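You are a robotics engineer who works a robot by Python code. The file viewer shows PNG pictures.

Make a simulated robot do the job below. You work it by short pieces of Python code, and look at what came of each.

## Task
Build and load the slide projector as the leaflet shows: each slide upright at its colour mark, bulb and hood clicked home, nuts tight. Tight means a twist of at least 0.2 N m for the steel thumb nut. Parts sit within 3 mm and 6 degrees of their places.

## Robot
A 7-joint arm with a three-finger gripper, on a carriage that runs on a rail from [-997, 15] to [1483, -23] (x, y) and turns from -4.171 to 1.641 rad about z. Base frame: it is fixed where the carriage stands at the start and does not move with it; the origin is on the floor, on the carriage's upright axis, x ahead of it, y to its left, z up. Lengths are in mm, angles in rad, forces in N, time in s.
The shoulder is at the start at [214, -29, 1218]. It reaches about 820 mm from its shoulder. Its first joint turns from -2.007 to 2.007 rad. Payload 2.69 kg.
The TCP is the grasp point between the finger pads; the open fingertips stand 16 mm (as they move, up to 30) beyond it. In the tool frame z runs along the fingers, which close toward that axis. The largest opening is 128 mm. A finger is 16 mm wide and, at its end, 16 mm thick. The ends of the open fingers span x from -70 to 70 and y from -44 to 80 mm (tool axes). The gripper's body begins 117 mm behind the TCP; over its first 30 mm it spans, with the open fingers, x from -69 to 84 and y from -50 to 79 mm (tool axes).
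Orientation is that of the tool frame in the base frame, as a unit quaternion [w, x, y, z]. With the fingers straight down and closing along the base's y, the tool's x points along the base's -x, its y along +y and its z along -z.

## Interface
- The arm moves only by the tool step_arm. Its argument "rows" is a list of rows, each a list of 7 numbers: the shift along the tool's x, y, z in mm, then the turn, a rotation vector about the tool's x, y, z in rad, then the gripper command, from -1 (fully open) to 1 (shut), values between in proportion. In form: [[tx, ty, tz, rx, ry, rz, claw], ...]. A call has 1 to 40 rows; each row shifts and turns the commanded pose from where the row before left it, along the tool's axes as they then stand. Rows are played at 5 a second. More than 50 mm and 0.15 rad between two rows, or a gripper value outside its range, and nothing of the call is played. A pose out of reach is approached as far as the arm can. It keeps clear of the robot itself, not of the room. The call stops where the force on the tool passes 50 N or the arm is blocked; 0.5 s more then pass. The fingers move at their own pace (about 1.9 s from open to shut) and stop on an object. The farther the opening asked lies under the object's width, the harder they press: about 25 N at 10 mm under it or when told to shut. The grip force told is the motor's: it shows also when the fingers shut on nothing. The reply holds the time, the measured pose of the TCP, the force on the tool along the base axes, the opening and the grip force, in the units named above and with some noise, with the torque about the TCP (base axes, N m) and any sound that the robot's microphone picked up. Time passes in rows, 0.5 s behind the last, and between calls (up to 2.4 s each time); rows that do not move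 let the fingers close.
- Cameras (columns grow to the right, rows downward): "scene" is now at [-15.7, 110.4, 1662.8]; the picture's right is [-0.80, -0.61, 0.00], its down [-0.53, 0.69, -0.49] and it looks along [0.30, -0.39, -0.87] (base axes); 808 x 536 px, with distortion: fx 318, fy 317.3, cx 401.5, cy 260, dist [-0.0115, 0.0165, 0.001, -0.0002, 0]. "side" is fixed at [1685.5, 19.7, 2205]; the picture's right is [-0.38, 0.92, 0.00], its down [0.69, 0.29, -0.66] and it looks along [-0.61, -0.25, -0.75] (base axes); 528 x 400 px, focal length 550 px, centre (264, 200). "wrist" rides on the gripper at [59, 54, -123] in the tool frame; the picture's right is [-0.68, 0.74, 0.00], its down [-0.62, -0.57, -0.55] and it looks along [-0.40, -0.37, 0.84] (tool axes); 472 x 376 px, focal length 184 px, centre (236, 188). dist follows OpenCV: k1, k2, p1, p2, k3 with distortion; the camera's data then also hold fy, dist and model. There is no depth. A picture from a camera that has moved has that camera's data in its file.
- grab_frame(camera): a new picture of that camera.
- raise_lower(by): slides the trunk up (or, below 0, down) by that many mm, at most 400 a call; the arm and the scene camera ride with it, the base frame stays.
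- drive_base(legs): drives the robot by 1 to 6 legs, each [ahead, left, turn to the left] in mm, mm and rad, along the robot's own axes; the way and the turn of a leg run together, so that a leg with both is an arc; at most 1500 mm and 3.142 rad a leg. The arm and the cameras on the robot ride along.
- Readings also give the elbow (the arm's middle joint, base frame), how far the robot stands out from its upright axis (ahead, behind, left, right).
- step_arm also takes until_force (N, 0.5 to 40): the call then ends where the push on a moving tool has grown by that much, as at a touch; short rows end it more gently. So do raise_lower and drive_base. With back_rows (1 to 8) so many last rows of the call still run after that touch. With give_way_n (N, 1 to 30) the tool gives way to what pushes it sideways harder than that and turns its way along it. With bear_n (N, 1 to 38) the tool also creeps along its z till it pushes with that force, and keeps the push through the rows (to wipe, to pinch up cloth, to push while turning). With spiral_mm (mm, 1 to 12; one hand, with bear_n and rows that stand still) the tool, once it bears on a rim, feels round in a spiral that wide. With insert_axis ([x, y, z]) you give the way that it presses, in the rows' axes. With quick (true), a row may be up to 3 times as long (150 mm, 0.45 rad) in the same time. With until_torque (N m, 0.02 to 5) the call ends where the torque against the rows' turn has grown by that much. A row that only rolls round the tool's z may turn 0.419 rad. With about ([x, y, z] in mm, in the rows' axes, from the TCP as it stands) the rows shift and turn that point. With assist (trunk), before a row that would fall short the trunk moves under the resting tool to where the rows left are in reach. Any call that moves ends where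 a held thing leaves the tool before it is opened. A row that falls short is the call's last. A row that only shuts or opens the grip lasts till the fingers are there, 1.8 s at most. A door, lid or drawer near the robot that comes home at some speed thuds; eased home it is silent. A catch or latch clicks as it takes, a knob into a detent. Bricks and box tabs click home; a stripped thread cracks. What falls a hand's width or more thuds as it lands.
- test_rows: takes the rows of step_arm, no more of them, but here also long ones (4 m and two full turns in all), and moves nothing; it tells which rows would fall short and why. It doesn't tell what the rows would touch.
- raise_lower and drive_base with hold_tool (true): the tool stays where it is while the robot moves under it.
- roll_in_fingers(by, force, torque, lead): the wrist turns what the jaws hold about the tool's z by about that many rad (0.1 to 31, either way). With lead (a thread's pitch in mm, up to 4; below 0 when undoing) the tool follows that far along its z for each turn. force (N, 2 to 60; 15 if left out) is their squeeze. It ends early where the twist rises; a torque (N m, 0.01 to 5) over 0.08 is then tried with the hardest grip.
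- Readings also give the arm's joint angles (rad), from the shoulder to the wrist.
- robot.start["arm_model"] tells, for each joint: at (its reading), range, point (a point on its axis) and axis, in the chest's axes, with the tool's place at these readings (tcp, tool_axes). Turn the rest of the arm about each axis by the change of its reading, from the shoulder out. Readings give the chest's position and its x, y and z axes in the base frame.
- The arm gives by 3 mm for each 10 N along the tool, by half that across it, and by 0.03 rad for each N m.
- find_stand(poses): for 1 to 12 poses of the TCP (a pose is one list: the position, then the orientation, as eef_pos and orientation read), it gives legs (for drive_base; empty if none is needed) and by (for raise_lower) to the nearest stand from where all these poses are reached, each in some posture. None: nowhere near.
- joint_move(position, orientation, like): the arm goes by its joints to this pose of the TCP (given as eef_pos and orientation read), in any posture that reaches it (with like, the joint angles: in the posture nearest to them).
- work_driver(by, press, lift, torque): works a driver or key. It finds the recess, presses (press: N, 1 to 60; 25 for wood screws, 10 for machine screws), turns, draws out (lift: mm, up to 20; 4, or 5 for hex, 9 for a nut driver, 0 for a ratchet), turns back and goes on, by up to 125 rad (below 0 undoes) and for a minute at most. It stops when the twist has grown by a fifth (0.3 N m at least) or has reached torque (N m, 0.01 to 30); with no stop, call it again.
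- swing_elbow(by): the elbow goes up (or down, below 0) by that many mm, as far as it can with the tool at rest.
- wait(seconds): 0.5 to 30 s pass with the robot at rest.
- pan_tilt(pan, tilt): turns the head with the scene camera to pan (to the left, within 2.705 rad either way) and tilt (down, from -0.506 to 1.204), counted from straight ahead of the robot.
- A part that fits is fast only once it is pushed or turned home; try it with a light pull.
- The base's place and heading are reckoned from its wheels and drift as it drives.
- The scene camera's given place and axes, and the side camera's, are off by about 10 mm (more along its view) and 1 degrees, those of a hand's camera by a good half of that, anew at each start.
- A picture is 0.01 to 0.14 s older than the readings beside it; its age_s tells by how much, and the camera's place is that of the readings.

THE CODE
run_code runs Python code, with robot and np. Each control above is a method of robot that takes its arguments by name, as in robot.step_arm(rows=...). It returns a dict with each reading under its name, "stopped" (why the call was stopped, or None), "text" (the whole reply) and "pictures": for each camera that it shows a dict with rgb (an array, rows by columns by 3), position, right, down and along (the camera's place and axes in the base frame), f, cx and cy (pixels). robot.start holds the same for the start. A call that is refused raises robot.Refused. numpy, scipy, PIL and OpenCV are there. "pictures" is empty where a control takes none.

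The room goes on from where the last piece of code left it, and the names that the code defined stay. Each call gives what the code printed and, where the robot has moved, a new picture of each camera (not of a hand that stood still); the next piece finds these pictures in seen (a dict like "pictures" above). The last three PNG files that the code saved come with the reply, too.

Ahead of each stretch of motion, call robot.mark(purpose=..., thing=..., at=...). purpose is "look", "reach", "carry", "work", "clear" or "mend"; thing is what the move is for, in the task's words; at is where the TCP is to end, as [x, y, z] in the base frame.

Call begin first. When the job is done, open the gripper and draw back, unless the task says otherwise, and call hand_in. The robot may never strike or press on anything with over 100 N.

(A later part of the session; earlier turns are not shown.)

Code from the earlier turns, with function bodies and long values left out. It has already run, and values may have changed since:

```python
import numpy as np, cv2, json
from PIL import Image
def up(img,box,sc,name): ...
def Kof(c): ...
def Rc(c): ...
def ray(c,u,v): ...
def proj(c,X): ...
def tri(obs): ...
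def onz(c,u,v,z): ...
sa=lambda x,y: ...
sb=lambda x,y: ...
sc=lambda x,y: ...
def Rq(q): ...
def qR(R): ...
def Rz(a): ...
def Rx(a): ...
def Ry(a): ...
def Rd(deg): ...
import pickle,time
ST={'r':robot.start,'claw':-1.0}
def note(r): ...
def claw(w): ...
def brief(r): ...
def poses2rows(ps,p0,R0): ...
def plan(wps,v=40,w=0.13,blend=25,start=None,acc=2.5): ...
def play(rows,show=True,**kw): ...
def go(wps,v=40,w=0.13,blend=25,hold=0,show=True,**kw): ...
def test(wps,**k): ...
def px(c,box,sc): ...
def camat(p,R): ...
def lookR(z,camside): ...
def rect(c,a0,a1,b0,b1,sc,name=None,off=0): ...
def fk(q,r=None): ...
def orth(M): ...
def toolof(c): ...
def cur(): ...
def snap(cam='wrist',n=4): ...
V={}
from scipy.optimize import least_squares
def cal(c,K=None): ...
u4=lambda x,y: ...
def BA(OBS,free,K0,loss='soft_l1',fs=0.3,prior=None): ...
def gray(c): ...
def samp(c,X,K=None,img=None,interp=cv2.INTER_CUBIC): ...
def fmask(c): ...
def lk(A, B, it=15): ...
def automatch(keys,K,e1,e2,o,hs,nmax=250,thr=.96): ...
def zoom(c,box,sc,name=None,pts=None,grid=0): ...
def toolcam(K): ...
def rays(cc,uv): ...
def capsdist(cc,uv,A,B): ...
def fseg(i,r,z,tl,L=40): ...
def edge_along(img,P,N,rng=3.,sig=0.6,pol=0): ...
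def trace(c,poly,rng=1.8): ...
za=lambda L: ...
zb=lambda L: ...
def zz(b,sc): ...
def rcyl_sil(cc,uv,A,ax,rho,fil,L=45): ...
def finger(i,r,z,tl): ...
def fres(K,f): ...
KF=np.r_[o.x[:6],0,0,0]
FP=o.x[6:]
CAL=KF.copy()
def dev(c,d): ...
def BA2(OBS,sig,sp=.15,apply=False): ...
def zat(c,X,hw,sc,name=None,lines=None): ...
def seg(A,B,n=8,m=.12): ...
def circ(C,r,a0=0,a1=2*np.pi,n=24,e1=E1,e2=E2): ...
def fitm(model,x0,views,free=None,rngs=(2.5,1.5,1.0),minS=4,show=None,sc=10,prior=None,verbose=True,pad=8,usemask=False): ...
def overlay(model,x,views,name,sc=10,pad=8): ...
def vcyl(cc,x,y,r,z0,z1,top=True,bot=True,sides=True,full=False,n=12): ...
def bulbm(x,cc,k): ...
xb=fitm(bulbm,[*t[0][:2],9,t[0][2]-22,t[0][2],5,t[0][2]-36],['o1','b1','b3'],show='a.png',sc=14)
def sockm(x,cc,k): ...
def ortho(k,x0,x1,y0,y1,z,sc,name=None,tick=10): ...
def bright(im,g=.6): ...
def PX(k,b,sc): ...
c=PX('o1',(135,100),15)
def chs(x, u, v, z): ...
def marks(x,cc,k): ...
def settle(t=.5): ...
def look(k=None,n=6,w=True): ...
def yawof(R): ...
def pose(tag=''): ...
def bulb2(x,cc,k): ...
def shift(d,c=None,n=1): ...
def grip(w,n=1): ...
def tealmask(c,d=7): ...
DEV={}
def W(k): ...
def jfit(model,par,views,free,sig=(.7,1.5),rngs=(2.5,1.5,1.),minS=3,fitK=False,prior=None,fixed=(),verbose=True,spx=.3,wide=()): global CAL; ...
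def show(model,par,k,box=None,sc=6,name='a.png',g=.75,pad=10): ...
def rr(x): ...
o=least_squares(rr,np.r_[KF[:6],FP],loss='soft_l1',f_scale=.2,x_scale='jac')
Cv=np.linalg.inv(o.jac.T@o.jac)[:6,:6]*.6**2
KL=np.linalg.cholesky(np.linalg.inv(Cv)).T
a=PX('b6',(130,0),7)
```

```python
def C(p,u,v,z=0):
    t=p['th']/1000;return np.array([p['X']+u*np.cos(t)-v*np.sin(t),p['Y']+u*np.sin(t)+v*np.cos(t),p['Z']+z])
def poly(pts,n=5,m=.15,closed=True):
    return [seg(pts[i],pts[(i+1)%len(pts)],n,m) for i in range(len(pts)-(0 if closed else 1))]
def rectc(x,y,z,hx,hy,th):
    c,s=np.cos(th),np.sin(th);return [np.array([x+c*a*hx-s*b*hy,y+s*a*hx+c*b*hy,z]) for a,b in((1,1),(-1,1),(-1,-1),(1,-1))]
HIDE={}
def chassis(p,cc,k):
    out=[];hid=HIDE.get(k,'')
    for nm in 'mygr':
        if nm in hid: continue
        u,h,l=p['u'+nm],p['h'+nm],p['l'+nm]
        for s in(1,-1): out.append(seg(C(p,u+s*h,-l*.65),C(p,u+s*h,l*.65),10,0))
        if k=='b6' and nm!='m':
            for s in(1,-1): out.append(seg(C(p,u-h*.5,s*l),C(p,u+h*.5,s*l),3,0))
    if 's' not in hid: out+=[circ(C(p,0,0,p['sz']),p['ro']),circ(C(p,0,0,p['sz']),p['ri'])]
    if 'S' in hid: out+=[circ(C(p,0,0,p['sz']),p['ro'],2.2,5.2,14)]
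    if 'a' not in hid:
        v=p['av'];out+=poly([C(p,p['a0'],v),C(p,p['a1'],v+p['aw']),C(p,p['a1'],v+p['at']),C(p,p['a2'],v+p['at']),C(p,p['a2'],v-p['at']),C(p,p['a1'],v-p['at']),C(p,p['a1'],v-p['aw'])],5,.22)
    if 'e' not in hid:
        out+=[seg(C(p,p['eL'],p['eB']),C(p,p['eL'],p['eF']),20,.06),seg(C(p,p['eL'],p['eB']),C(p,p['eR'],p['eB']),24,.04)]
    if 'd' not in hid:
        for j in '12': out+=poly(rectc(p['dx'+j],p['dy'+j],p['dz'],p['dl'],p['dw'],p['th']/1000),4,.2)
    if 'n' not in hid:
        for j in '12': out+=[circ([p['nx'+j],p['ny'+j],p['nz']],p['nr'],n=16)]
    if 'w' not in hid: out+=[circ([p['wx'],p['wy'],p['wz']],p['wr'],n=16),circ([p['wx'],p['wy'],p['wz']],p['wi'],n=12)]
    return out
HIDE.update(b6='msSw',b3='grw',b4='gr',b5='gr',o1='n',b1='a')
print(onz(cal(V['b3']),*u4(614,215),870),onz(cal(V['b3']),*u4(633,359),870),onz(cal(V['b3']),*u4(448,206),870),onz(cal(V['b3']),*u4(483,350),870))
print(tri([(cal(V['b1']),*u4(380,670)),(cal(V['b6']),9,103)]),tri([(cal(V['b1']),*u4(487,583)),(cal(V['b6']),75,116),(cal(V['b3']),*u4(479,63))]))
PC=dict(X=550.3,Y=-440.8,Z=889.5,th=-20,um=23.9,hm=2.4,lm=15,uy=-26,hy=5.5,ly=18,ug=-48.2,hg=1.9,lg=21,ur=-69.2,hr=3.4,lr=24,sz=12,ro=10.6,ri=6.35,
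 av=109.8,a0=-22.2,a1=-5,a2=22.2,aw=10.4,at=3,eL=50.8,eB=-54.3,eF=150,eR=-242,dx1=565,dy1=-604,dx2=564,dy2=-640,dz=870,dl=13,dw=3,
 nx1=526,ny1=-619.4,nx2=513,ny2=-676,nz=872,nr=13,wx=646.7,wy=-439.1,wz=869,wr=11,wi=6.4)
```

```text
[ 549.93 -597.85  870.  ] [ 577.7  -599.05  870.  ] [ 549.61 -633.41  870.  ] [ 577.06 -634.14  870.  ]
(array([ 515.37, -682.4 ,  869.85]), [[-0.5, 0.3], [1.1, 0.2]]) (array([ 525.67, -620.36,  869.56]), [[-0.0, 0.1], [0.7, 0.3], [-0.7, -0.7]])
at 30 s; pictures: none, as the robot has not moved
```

```python
PC.update(dx1=563.8,dy1=-598.4,dx2=563.4,dy2=-633.7,dl=14,nx2=515.4,ny2=-682.4,ny1=-620.4,nx1=525.7,nz=870)
VW=['o1','b1','b3','b4','b5','b6'];fr=[n for n in PC if n not in('eR','eF','lm')]
t0=time.time();PC,_=jfit(chassis,PC,VW,fr,rngs=(3,2,1.3));print(time.time()-t0)
show(chassis,PC,'b6',(0,0,400,220),4,'a.png');show(chassis,PC,'b1',(60,0,400,200),4,'b.png');show(chassis,PC,'b4',(0,0,472,220),4,'c.png');
```

```text
{'X': '550.03±0.29', 'Y': '-441.07±0.31', 'Z': '888.63±0.72', 'th': '-18.01±0.84', 'um': '24.03±0.09', 'hm': '2.45±0.03', 'uy': '-26.35±0.10', 'hy': '5.58±0.03', 'ly': '19.61±0.20', 'ug': '-48.47±0.17', 'hg': '1.85±0.05', 'lg': '22.84±0.18', 'ur': '-69.49±0.24', 'hr': '3.44±0.05', 'lr': '25.66±0.16', 'sz': '13.64±0.21', 'ro': '10.54±0.04', 'ri': '6.39±0.03', 'av': '110.04±0.37', 'a0': '-21.79±0.43', 'a1': '-4.85±0.12', 'a2': '22.73±0.15', 'aw': '10.42±0.26', 'at': '3.26±0.08', 'eL': '50.34±0.18', 'eB': '-55.30±0.19', 'dx1': '563.16±0.31', 'dy1': '-600.87±0.59', 'dx2': '562.51±0.31', 'dy2': '-637.19±0.73', 'dz': '865.93±0.91', 'dl': '14.01±0.07', 'dw': '3.94±0.04', 'nx1': '525.60±0.33', 'ny1': '-619.39±0.67', 'nx2': '515.55±0.36', 'ny2': '-680.42±0.91', 'nz': '871.55±0.91', 'nr': '12.83±0.07', 'wx': '645.87±0.43', 'wy':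 '-439.61±0.32', 'wz': '869.82±0.78', 'wr': '10.99±0.06', 'wi': '6.55±0.06'}
  o1 [-0.12 -0.25  0.4   1.05  1.03  1.62] ± [0.38 0.49 0.47] 259
  b1 [-0.36 -0.07 -0.28 -2.21  0.72 -0.37] ± [0.32 0.32 0.34] 223
  b3 [-0.56 -0.04  0.06 -1.16  0.42 -0.78] ± [0.3  0.36 0.32] 166
  b4 [ 0.56 -0.1   0.37  0.3  -1.06 -0.07] ± [0.29 0.33 0.34] 163
  b5 [ 0.31 -0.5   0.2   1.66 -1.01 -0.22] ± [0.29 0.33 0.34] 168
  b6 [ 0.17  0.97 -0.75 -1.23 -0.41  0.15] ± [0.39 0.31 0.33] 202
 med px 0.104 1181
28.753026008605957
at 30 s; pictures: a.png, b.png, c.png
```

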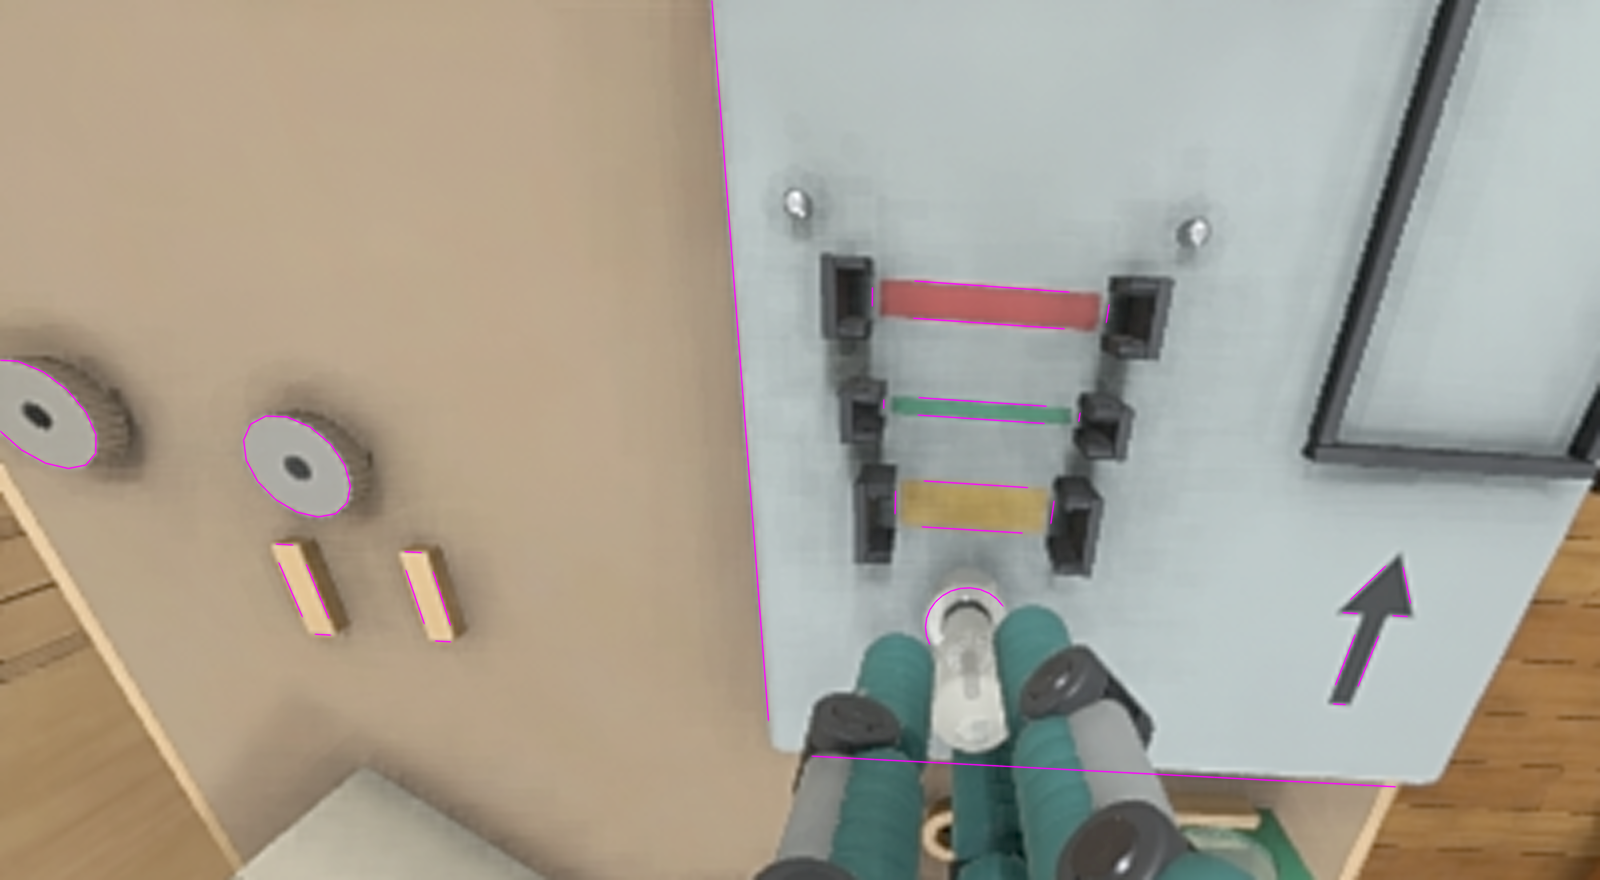

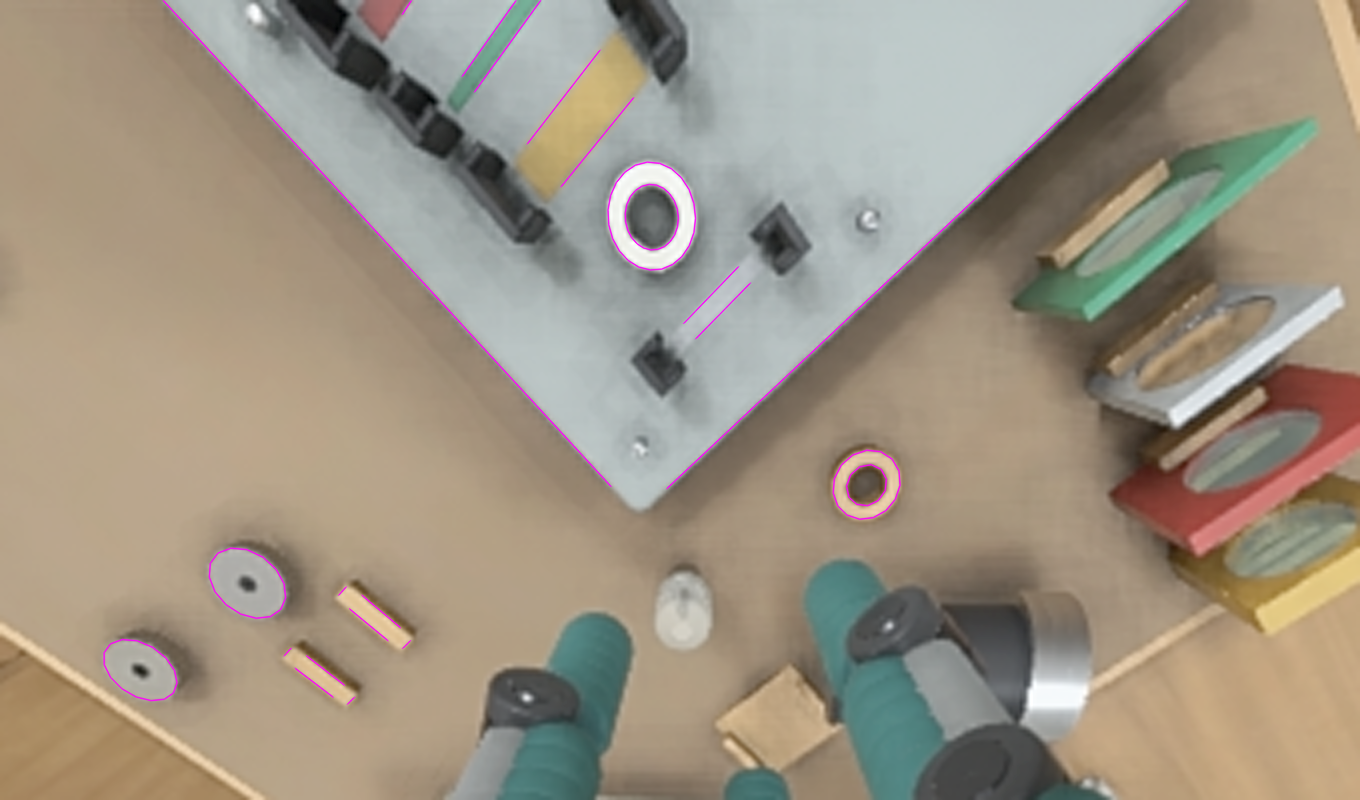

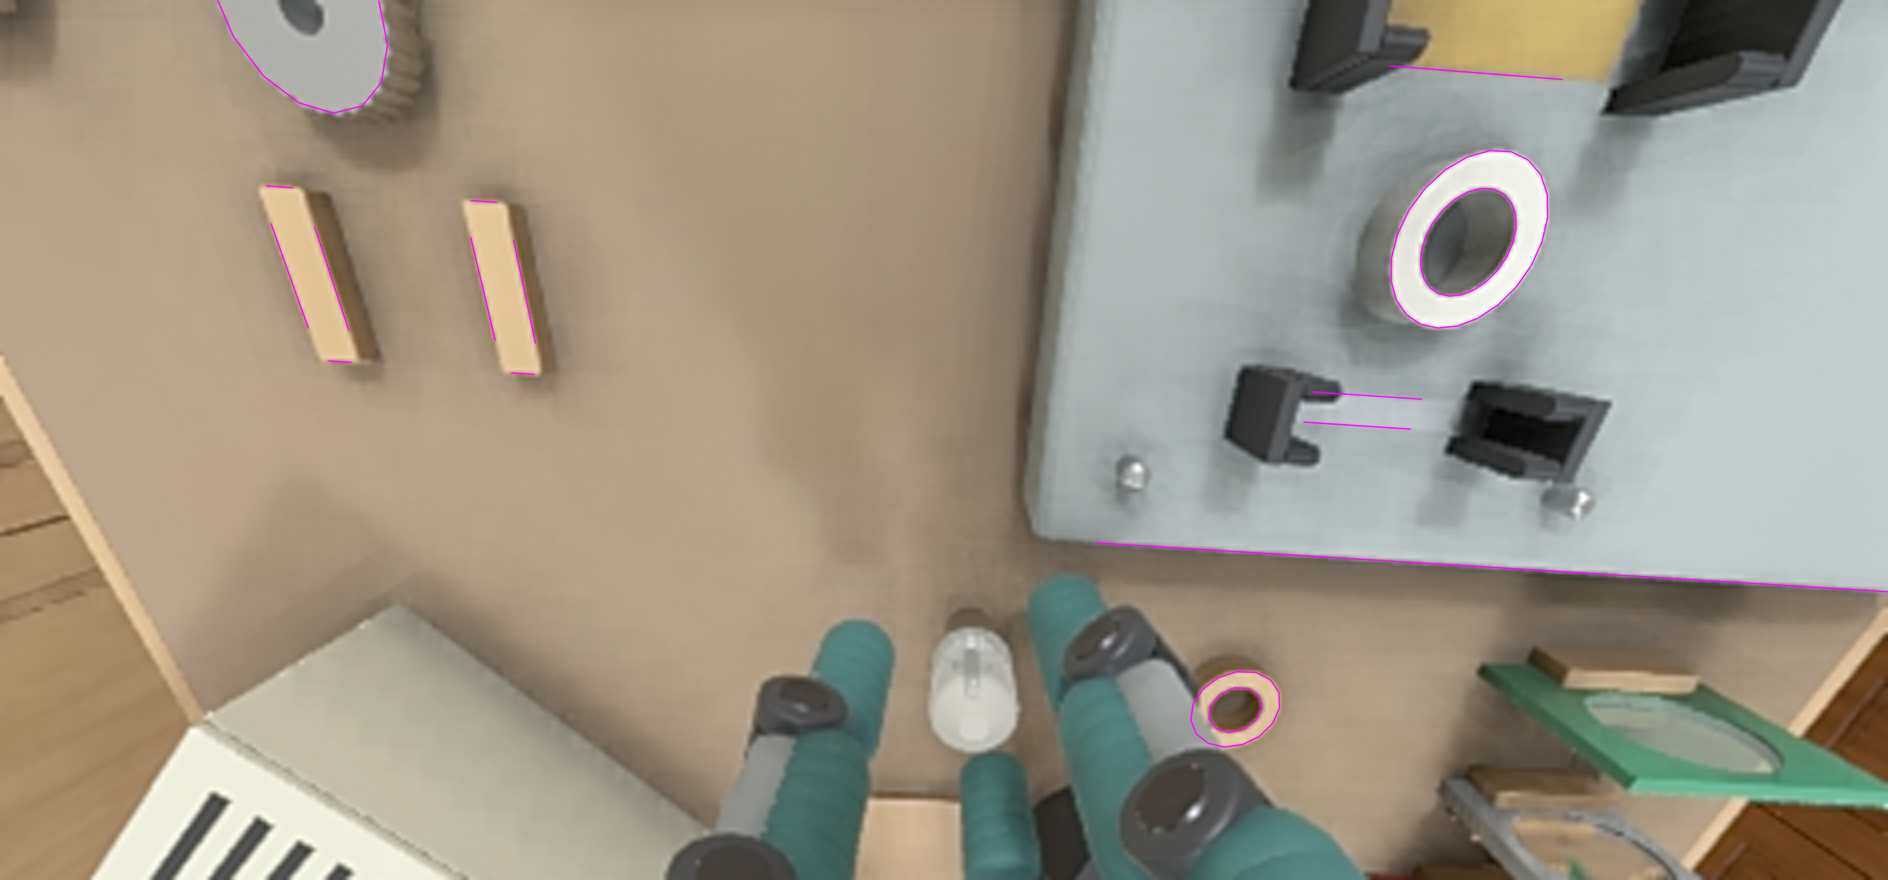

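```python
robot.mark(purpose='work',thing='bulb',at=[550.1,-441.0,944])
r=play(shift([-.1,-.1,-4],n=2)+shift([0,0,-15],n=6),until_force=8)
look('b7');pose();zoom(V['b7'],(190,110,300,210),9,'a.png');
```

```text
{'stopped': "stopped in row 8: the force on the tool changed by as much as was asked; the commanded pose now lies on the row's line, as far along as the tool got", 'time': 32.6, 'eef_pos': [550.3, -441.5, 947.1], 'force': [-1.7, 1.3, -0.1], 'ft_torque': [0.0, 0.05, -0.01], 'grip_width': 17.5, 'grip_force': 15.7, 'joint angles': [1.044, -0.867, 0.62, 2.393, -0.038, 0.15, -2.066]}
  > joints allow a turn about the tool's z of: [6.283, -0.873]
  > heard: snap
  > stopped in row 8: the force on the tool changed by as much as was asked; the commanded pose now lies on the row's line, as far along as the tool got
 tcp [ 550.26 -441.01  947.49] yaw 45.00 tilt [3.6 0.8] F [-2.28, 1.04, -0.09] w 17.5 15.0
at 33 s; pictures: scene, wrist, side, a.png
```

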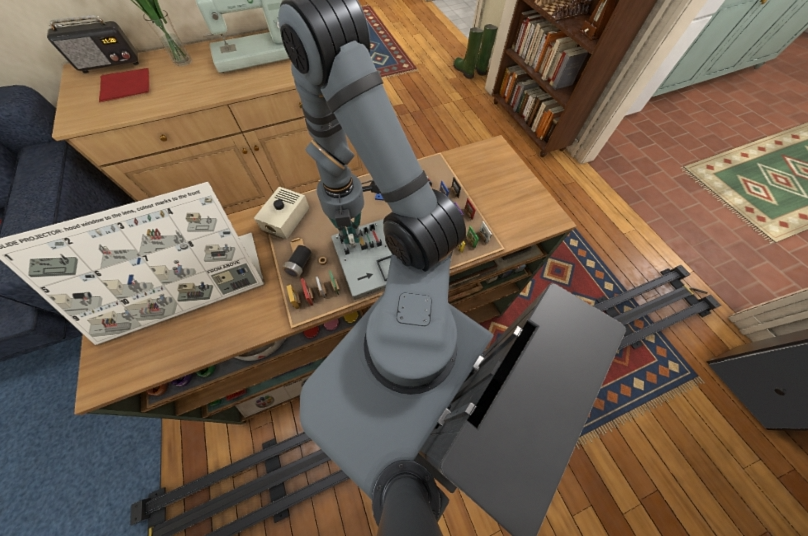

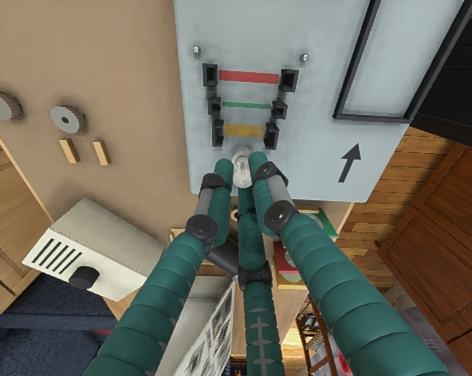

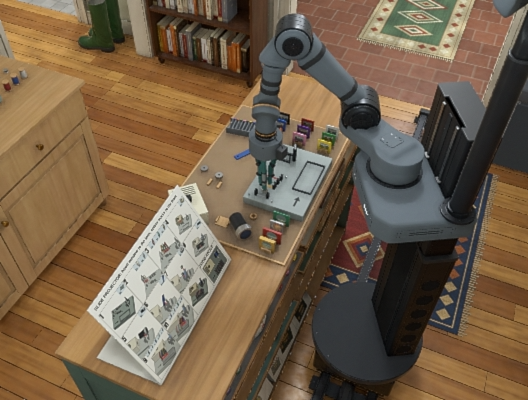

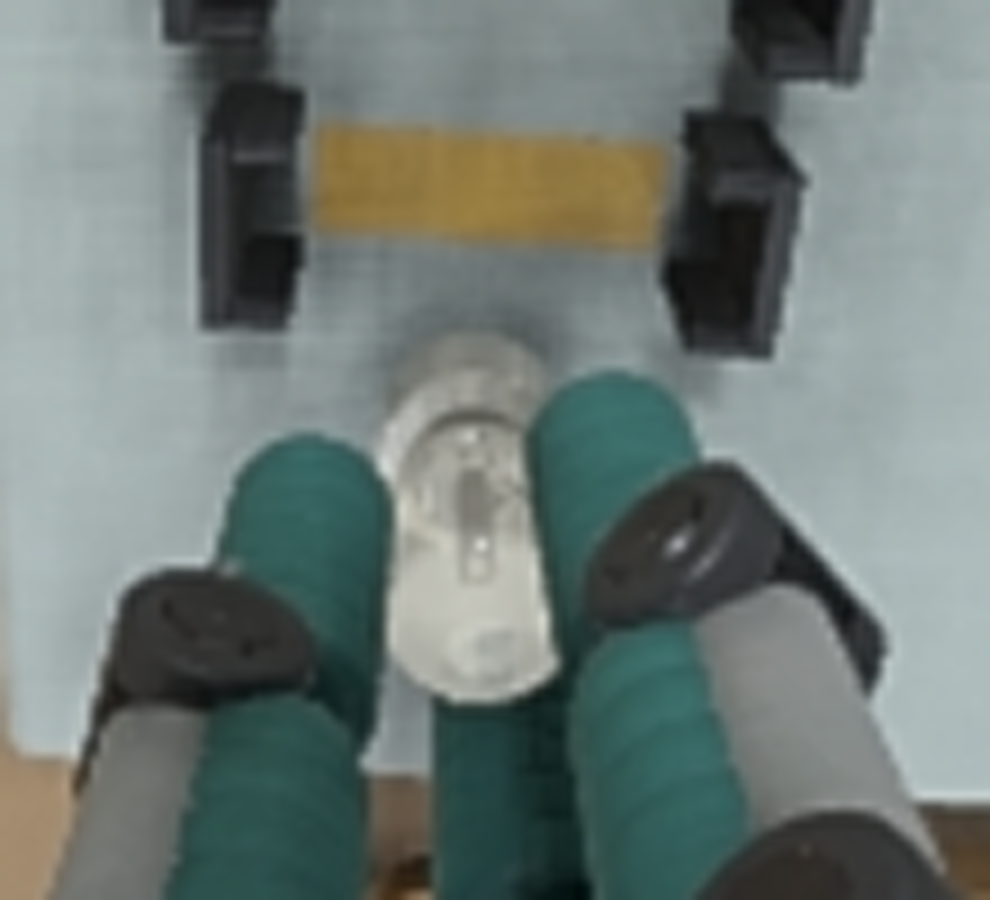

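```python
r=play(shift([0,0,1.3])+shift([0,0,0],n=3))
def plate(cc,x,y,zt,ht,hw,th,H=30,faces=True):
    """upright plate: top rectangle and the upper parts of the visible upright edges"""
    q=rectc(x,y,zt,ht,hw,th);out=[seg(q[0],q[1],3,.3),seg(q[1],q[2],12,.06),seg(q[2],q[3],3,.3),seg(q[3],q[0],12,.06)]
    if faces:
        l=Rz(-th)@(cc['position']-[x,y,zt]);vis=[l[1]>hw,l[0]<-ht,l[1]<-hw,l[0]>ht]
        for i in range(4):
            if vis[i]!=vis[i-1]: out.append(seg(q[i]-[0,0,2],q[i]-[0,0,H],6,0))
    return out
FH={'b1':'','o1':'','b3':'y','b4':'yr'}
def frames(p,cc,k):
    out=[]
    for nm in 'gmry':
        if nm in FH.get(k,''):continue
        out+=plate(cc,p['x'+nm],p['y'+nm],p['z'+nm],p['t'+nm],p['w'+nm],p['a'+nm]/1000,H=22)
    return out
PF={}
for nm,x,z,t,w in(('g',636.6,912.5,2,26.5),('m',673.3,913.5,2.5,21),('r',709.3,913.7,3.5,28.5),('y',746,913,5.5,24)):
    PF.update({'x'+nm:x,'y'+nm:-349.5-(x-636)*.018,'z'+nm:z,'t'+nm:t,'w'+nm:w,'a'+nm:-18})
vw=['o1','b1','b3','b4']
PF,_=jfit(frames,PF,vw,list(PF),fixed=vw,rngs=(2,1.4,1))
Image.fromarray(np.vstack([show(frames,PF,'o1',(240,25,370,105),9,None),show(frames,PF,'b1',(300,20,430,165),9,None)])).save('a.png');show(frames,PF,'b3',(340,135,472,270),8,'b.png');
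```

```text
{'stopped': None, 'time': 33.9, 'eef_pos': [550.3, -441.5, 947.1], 'force': [-1.1, 1.1, -3.2], 'ft_torque': [0.03, 0.03, 0.02], 'grip_width': 17.5, 'grip_force': 14.2, 'joint angles': [1.045, -0.867, 0.62, 2.393, -0.033, 0.15, -2.073]}
  > mean force: [-0.52, 0.33, -3.15]
  > joints allow a turn about the tool's z of: [5.585, -0.873]
{'xg': '636.55±0.06', 'yg': '-349.70±0.09', 'zg': '911.84±0.12', 'tg': '1.78±0.04', 'wg': '26.82±0.06', 'ag': '-18.46±2.07', 'xm': '673.50±0.07', 'ym': '-350.23±0.08', 'zm': '911.82±0.10', 'tm': '2.53±0.04', 'wm': '20.97±0.06', 'am': '-19.83±3.06', 'xr': '710.44±0.12', 'yr': '-350.82±0.09', 'zr': '911.58±0.18', 'tr': '3.40±0.06', 'wr': '29.75±0.08', 'ar': '-19.28±3.44', 'xy': '747.29±0.20', 'yy': '-351.44±0.10', 'zy': '911.64±0.28', 'ty': '5.54±0.07', 'wy': '23.79±0.08', 'ay': '-19.23±4.94'}
 med px 0.133 503
at 34 s; pictures: scene, wrist, side, b.png
```

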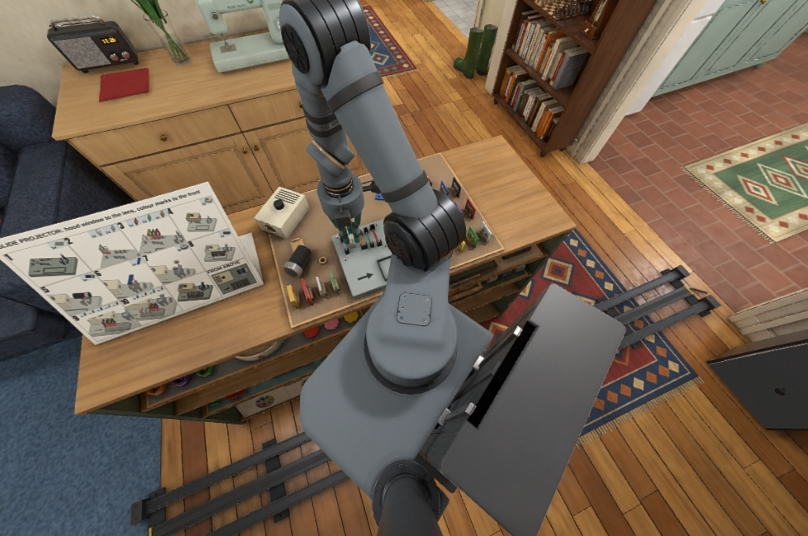

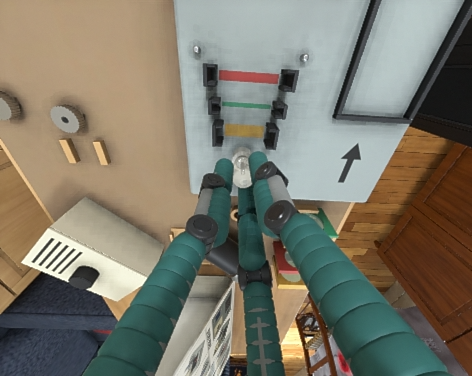

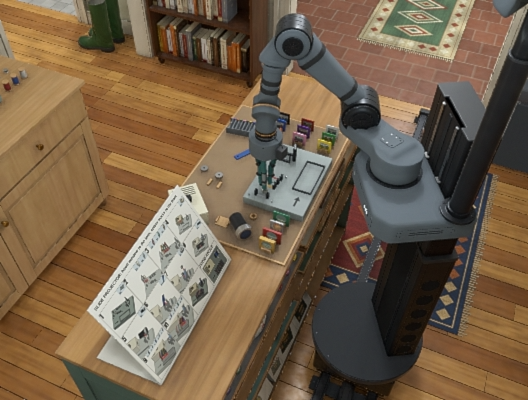

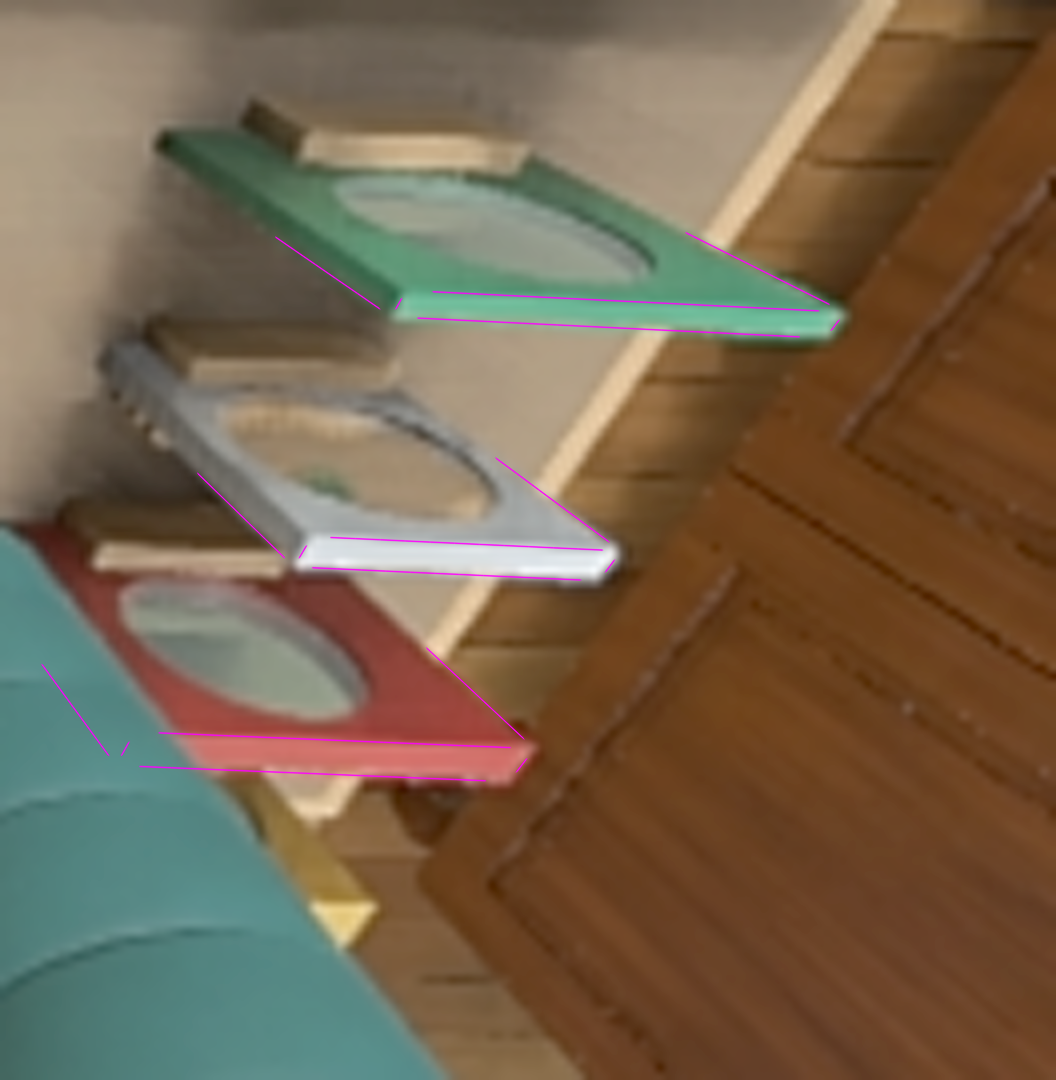

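```python
def ztip(w): return float(np.interp(w,[0,10,19.7,43.7,60,90,128],[27,28,28.85,30.1,29.8,26,16]))
TH=np.degrees(PC['th']/1000)
def nvec(deg): return np.array([np.cos(np.radians(deg)),np.sin(np.radians(deg)),0])
def gpose(x,y,ztop,t,ndeg,depth):
    w=(t+4)/.75;c=t/6+2.67
    return np.array([x,y,ztop-depth+ztip(w)])-c*nvec(ndeg),w
G,wg=gpose(PF['xm'],PF['ym'],911.8,5,TH,13);RM=Rd(30+TH);print(G,wg)
p,R=cur()
robot.mark(purpose='clear',thing='bulb',at=[p[0],p[1],975])
play(grip(28),show=False)
wp=[([p[0],p[1],980],None,None),(G+[0,0,48],RM,None),(G,RM,None)]
rows=plan(wp,v=32,blend=20)
play(rows[:2],show=False) if False else None
robot.mark(purpose='reach',thing='mirror frame',at=G.tolist())
play(rows);look('m1');pose()
def one(nm,H=25):
    return lambda p,cc,k: plate(cc,p['x'+nm],p['y'+nm],p['z'+nm],p['t'+nm],p['w'+nm],p['a'+nm]/1000,H=H)
HIDE['m1']='dnw'
def both(p,cc,k): return chassis(p,cc,k)+frames(p,cc,k)
PP={**{k:v for k,v in PC.items()}}
show(frames,PF,'m1',(170,100,320,230),8,'a.png');
```

```text
[ 670.   -350.16  926.98] 12.0
{'stopped': None, 'time': 37.1, 'eef_pos': [668.4, -351.5, 927.2], 'force': [-0.6, 0.6, 0.1], 'ft_torque': [-0.01, -0.03, 0.01], 'grip_width': 27.8, 'grip_force': 0.1, 'joint angles': [1.087, -1.501, 0.668, 2.374, -0.033, 0.119, -1.187]}
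  > joints allow a turn about the tool's z of: [4.363, -4.712]
 tcp [ 669.47 -351.19  926.71] yaw 29.12 tilt [0.3 1. ] F [-0.14, -0.22, 0.0] w 27.8 0.1
at 38 s; pictures: scene, wrist, side, a.png
```

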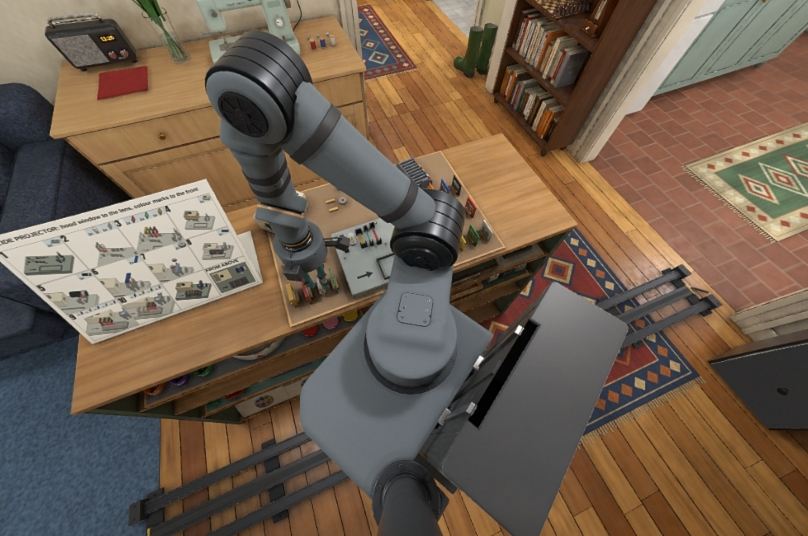

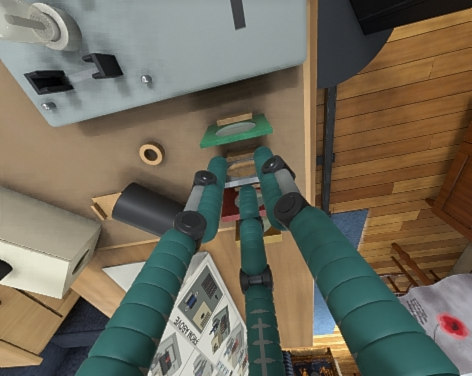

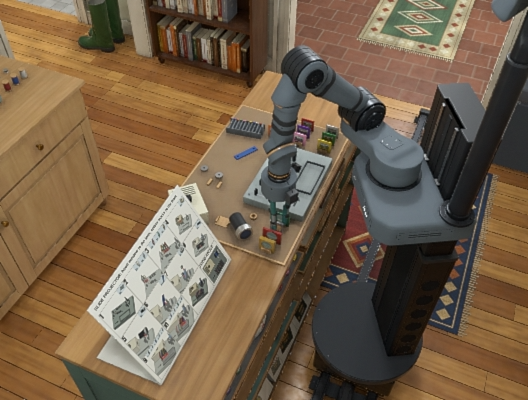

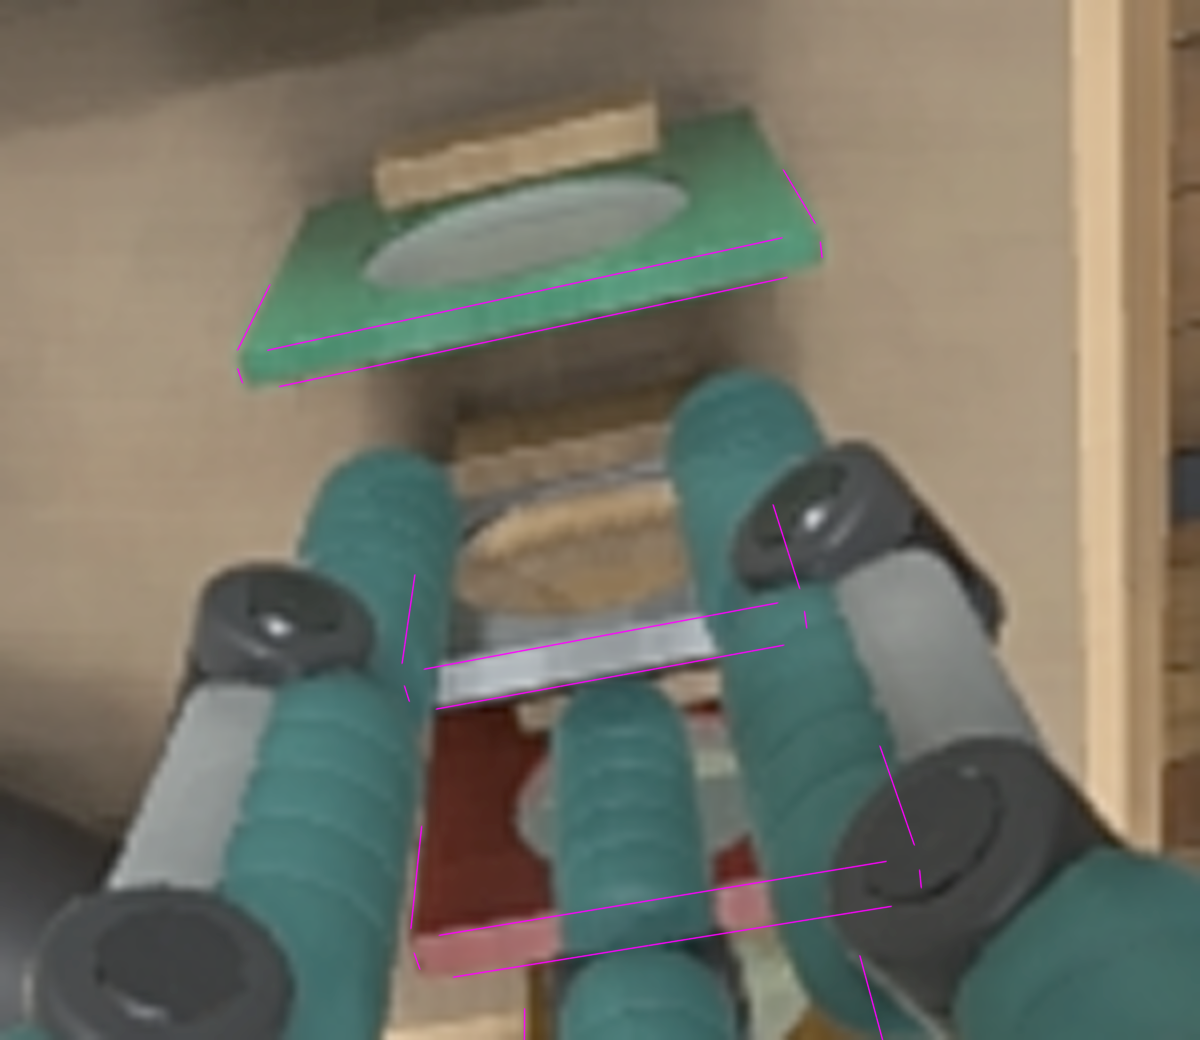

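```python
PP={**PC,**{'f_'+k:v for k,v in PF.items()}}
def sub(p,pre): return {k[len(pre):]:v for k,v in p.items() if k.startswith(pre)}
def both(p,cc,k): return chassis(p,cc,k)+frames(sub(p,'f_'),cc,k)
def loc(k,model=None,par=None,rngs=(2.,1.2),verbose=True):
    jfit(model or both,par or PP,[k],[],sig=(.6,1.5),rngs=rngs,verbose=verbose);c=W(k)
    print(' true tcp',c['tp'],'yaw %.2f'%yawof(c['tR']),'tilt',(c['tR'][:2,2]*1000).round(1));return c['tp'],c['tR']
def rel(start,wps,**k): return plan(wps,start=start,**k)
HIDE['m1']='dnmygrs';FH['m1']='y'
s=loc('m1');d=G-s[0];print(d)
robot.mark(purpose='reach',thing='mirror frame',at=G.tolist())
play(shift(d,claw(22))+grip(15)+grip(0,2));look('m2');pose()
HIDE['m2']=HIDE['m1'];FH['m2']='ym';s=loc('m2')
show(frames,PF,'m2',(190,125,300,215),10,'a.png');show(one('m'),PF,'m2',(190,125,300,215),10,'b.png');
```

```text
{}
  m1 [-0.06 -0.14  0.71  1.23  1.24 -0.96] ± [0.06 0.07 0.12] 120
 med px 0.184 120
 true tcp [ 669.41 -351.33  927.42] yaw 29.07 tilt [-0.9  2.2]
[ 0.58  1.17 -0.44]
{'stopped': None, 'time': 38.8, 'eef_pos': [670.3, -350.5, 925.4], 'force': [0.1, -0.8, -0.5], 'ft_torque': [0.05, -0.01, -0.01], 'grip_width': 10.3, 'grip_force': 24.7, 'joint angles': [1.089, -1.504, 0.668, 2.375, -0.028, 0.115, -1.187]}
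  > mean force: [0.01, 0.03, -0.1]
  > joints allow a turn about the tool's z of: [4.363, -4.712]
 tcp [ 669.95 -349.48  927.13] yaw 29.21 tilt [-0.9  0. ] F [0.25, 0.42, -0.25] w 10.3 24.4
{}
  m2 [ 0.04 -0.81  0.15  1.99  0.65 -1.8 ] ± [0.06 0.07 0.17] 102
 med px 0.164 102
 true tcp [ 669.98 -350.29  927.28] yaw 29.11 tilt [-1.6  2. ]
at 39 s; pictures: scene, wrist, side, a.png, b.png
```

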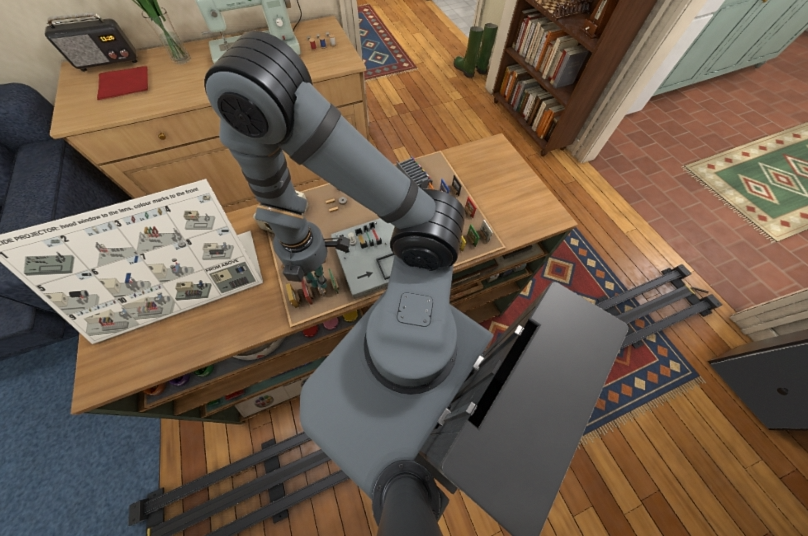

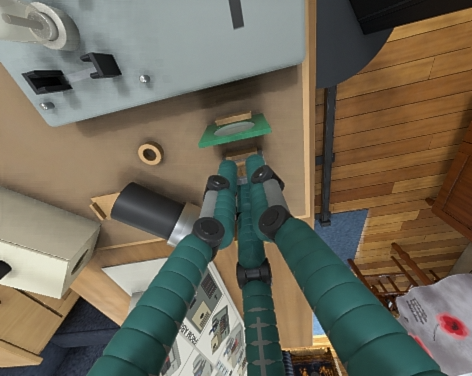

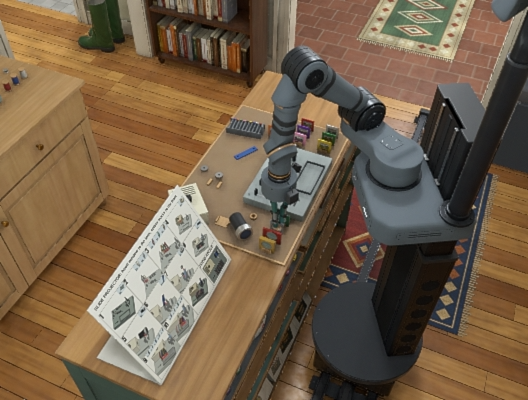

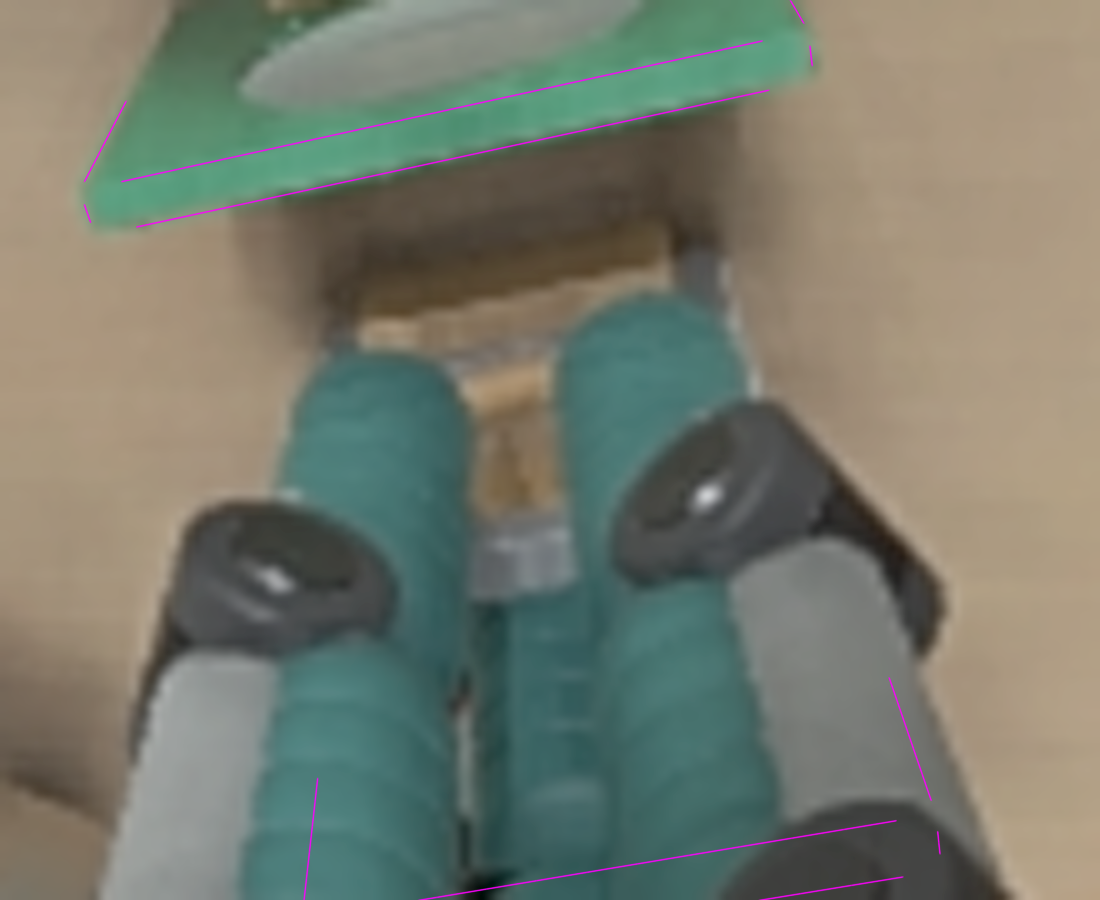

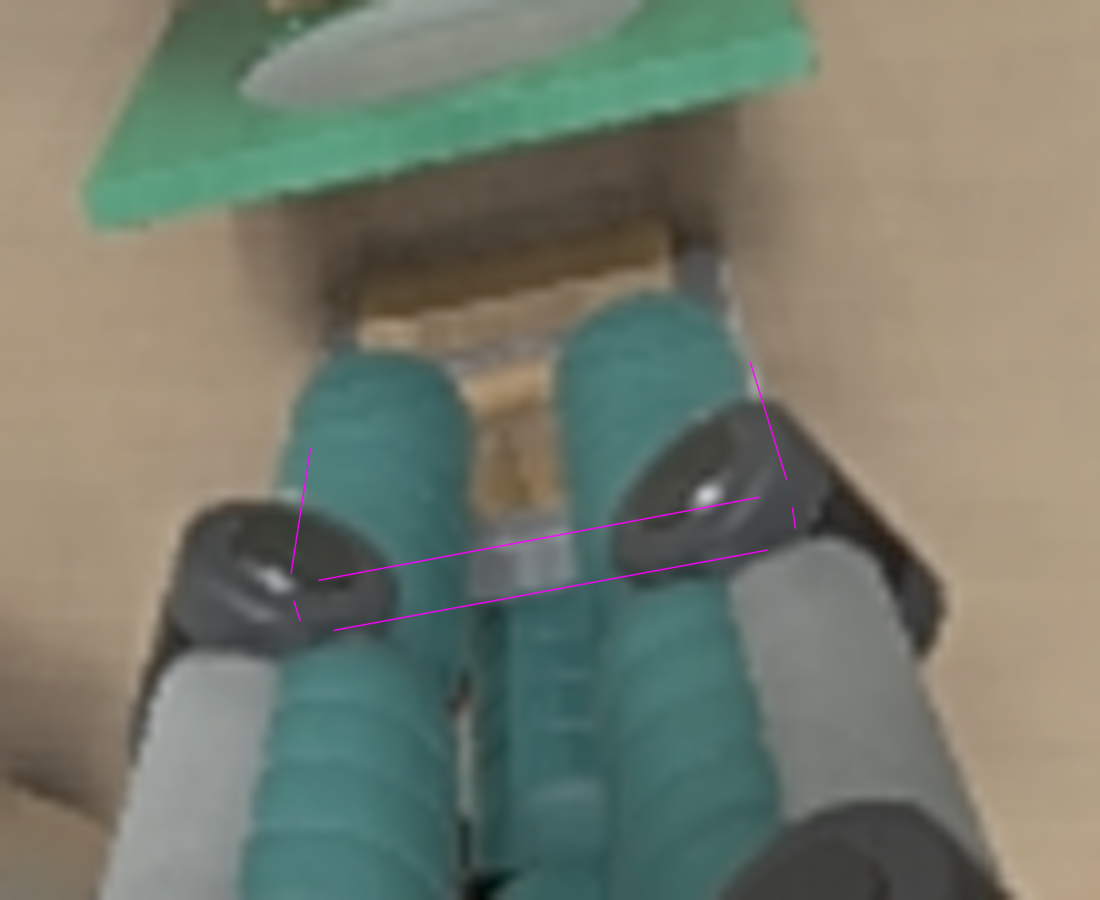

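```python
def inhand(s,X,th):
    """plate's top middle and heading in the tool frame"""
    return s[1].T@(np.array(X,float)-s[0]),s[1].T@Rz(th)
def toolfor(ih,X,th):
    R=Rz(th)@ih[1].T;return np.array(X,float)-R@ih[0],R
IH=inhand(s,[PF['xm'],PF['ym'],911.8],PC['th']/1000)
SEAT=C(PC,PC['um'],0,52.5)
T,RT=toolfor(IH,SEAT,PC['th']/1000);print(T,yawof(RT))
robot.mark(purpose='carry',thing='mirror frame',at=T.tolist())
play(rel(s,[(s[0]+[0,0,68],None,None),(T+[0,0,38],RT,None),(T+[0,0,26],RT,None)],v=30,blend=16));look('m3')
HIDE['m3']='msw';FH['m3']='gmry';s=loc('m3');print(T-s[0])
def held(ih,t,w,H=52.5):
    def f(p,cc,k):
        c=W(k);X=c['tp']+c['tR']@ih[0];M=c['tR']@ih[1]
        q=[X+M@[a*t/2,b*w/2,0] for a,b in((1,1),(-1,1),(-1,-1),(1,-1))];qb=[x-M[:,2]*H for x in q]
        return poly(q,2,0)+poly(qb,2,0)+[seg(a,b,2,0) for a,b in zip(q,qb)]
    return f
hm=held(IH,5,42)
show(lambda p,cc,k:both(p,cc,k)+hm(p,cc,k),PP,'m3',(160,70,320,220),8,'a.png');
```

```text
[ 570.55 -441.57  956.61] 29.110754718194183
{'stopped': None, 'time': 41.8, 'eef_pos': [569.3, -441.7, 980.4], 'force': [-0.4, -0.5, 0.2], 'ft_torque': [0.02, 0.02, 0.02], 'grip_width': 9.8, 'grip_force': 24.7, 'joint angles': [1.199, -1.136, 0.506, 2.258, -0.115, 0.438, -1.744]}
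  > joints allow a turn about the tool's z of: [4.712, -1.222]
{}
  m3 [-0.66 -0.87 -0.82 -0.6   0.18  0.19] ± [0.13 0.12 0.1 ] 183
 med px 0.091 183
 true tcp [ 569.89 -440.87  981.16] yaw 29.15 tilt [ 0.8 -0.7]
[  0.65  -0.7  -24.55]
at 42 s; pictures: scene, wrist, side, a.png
```

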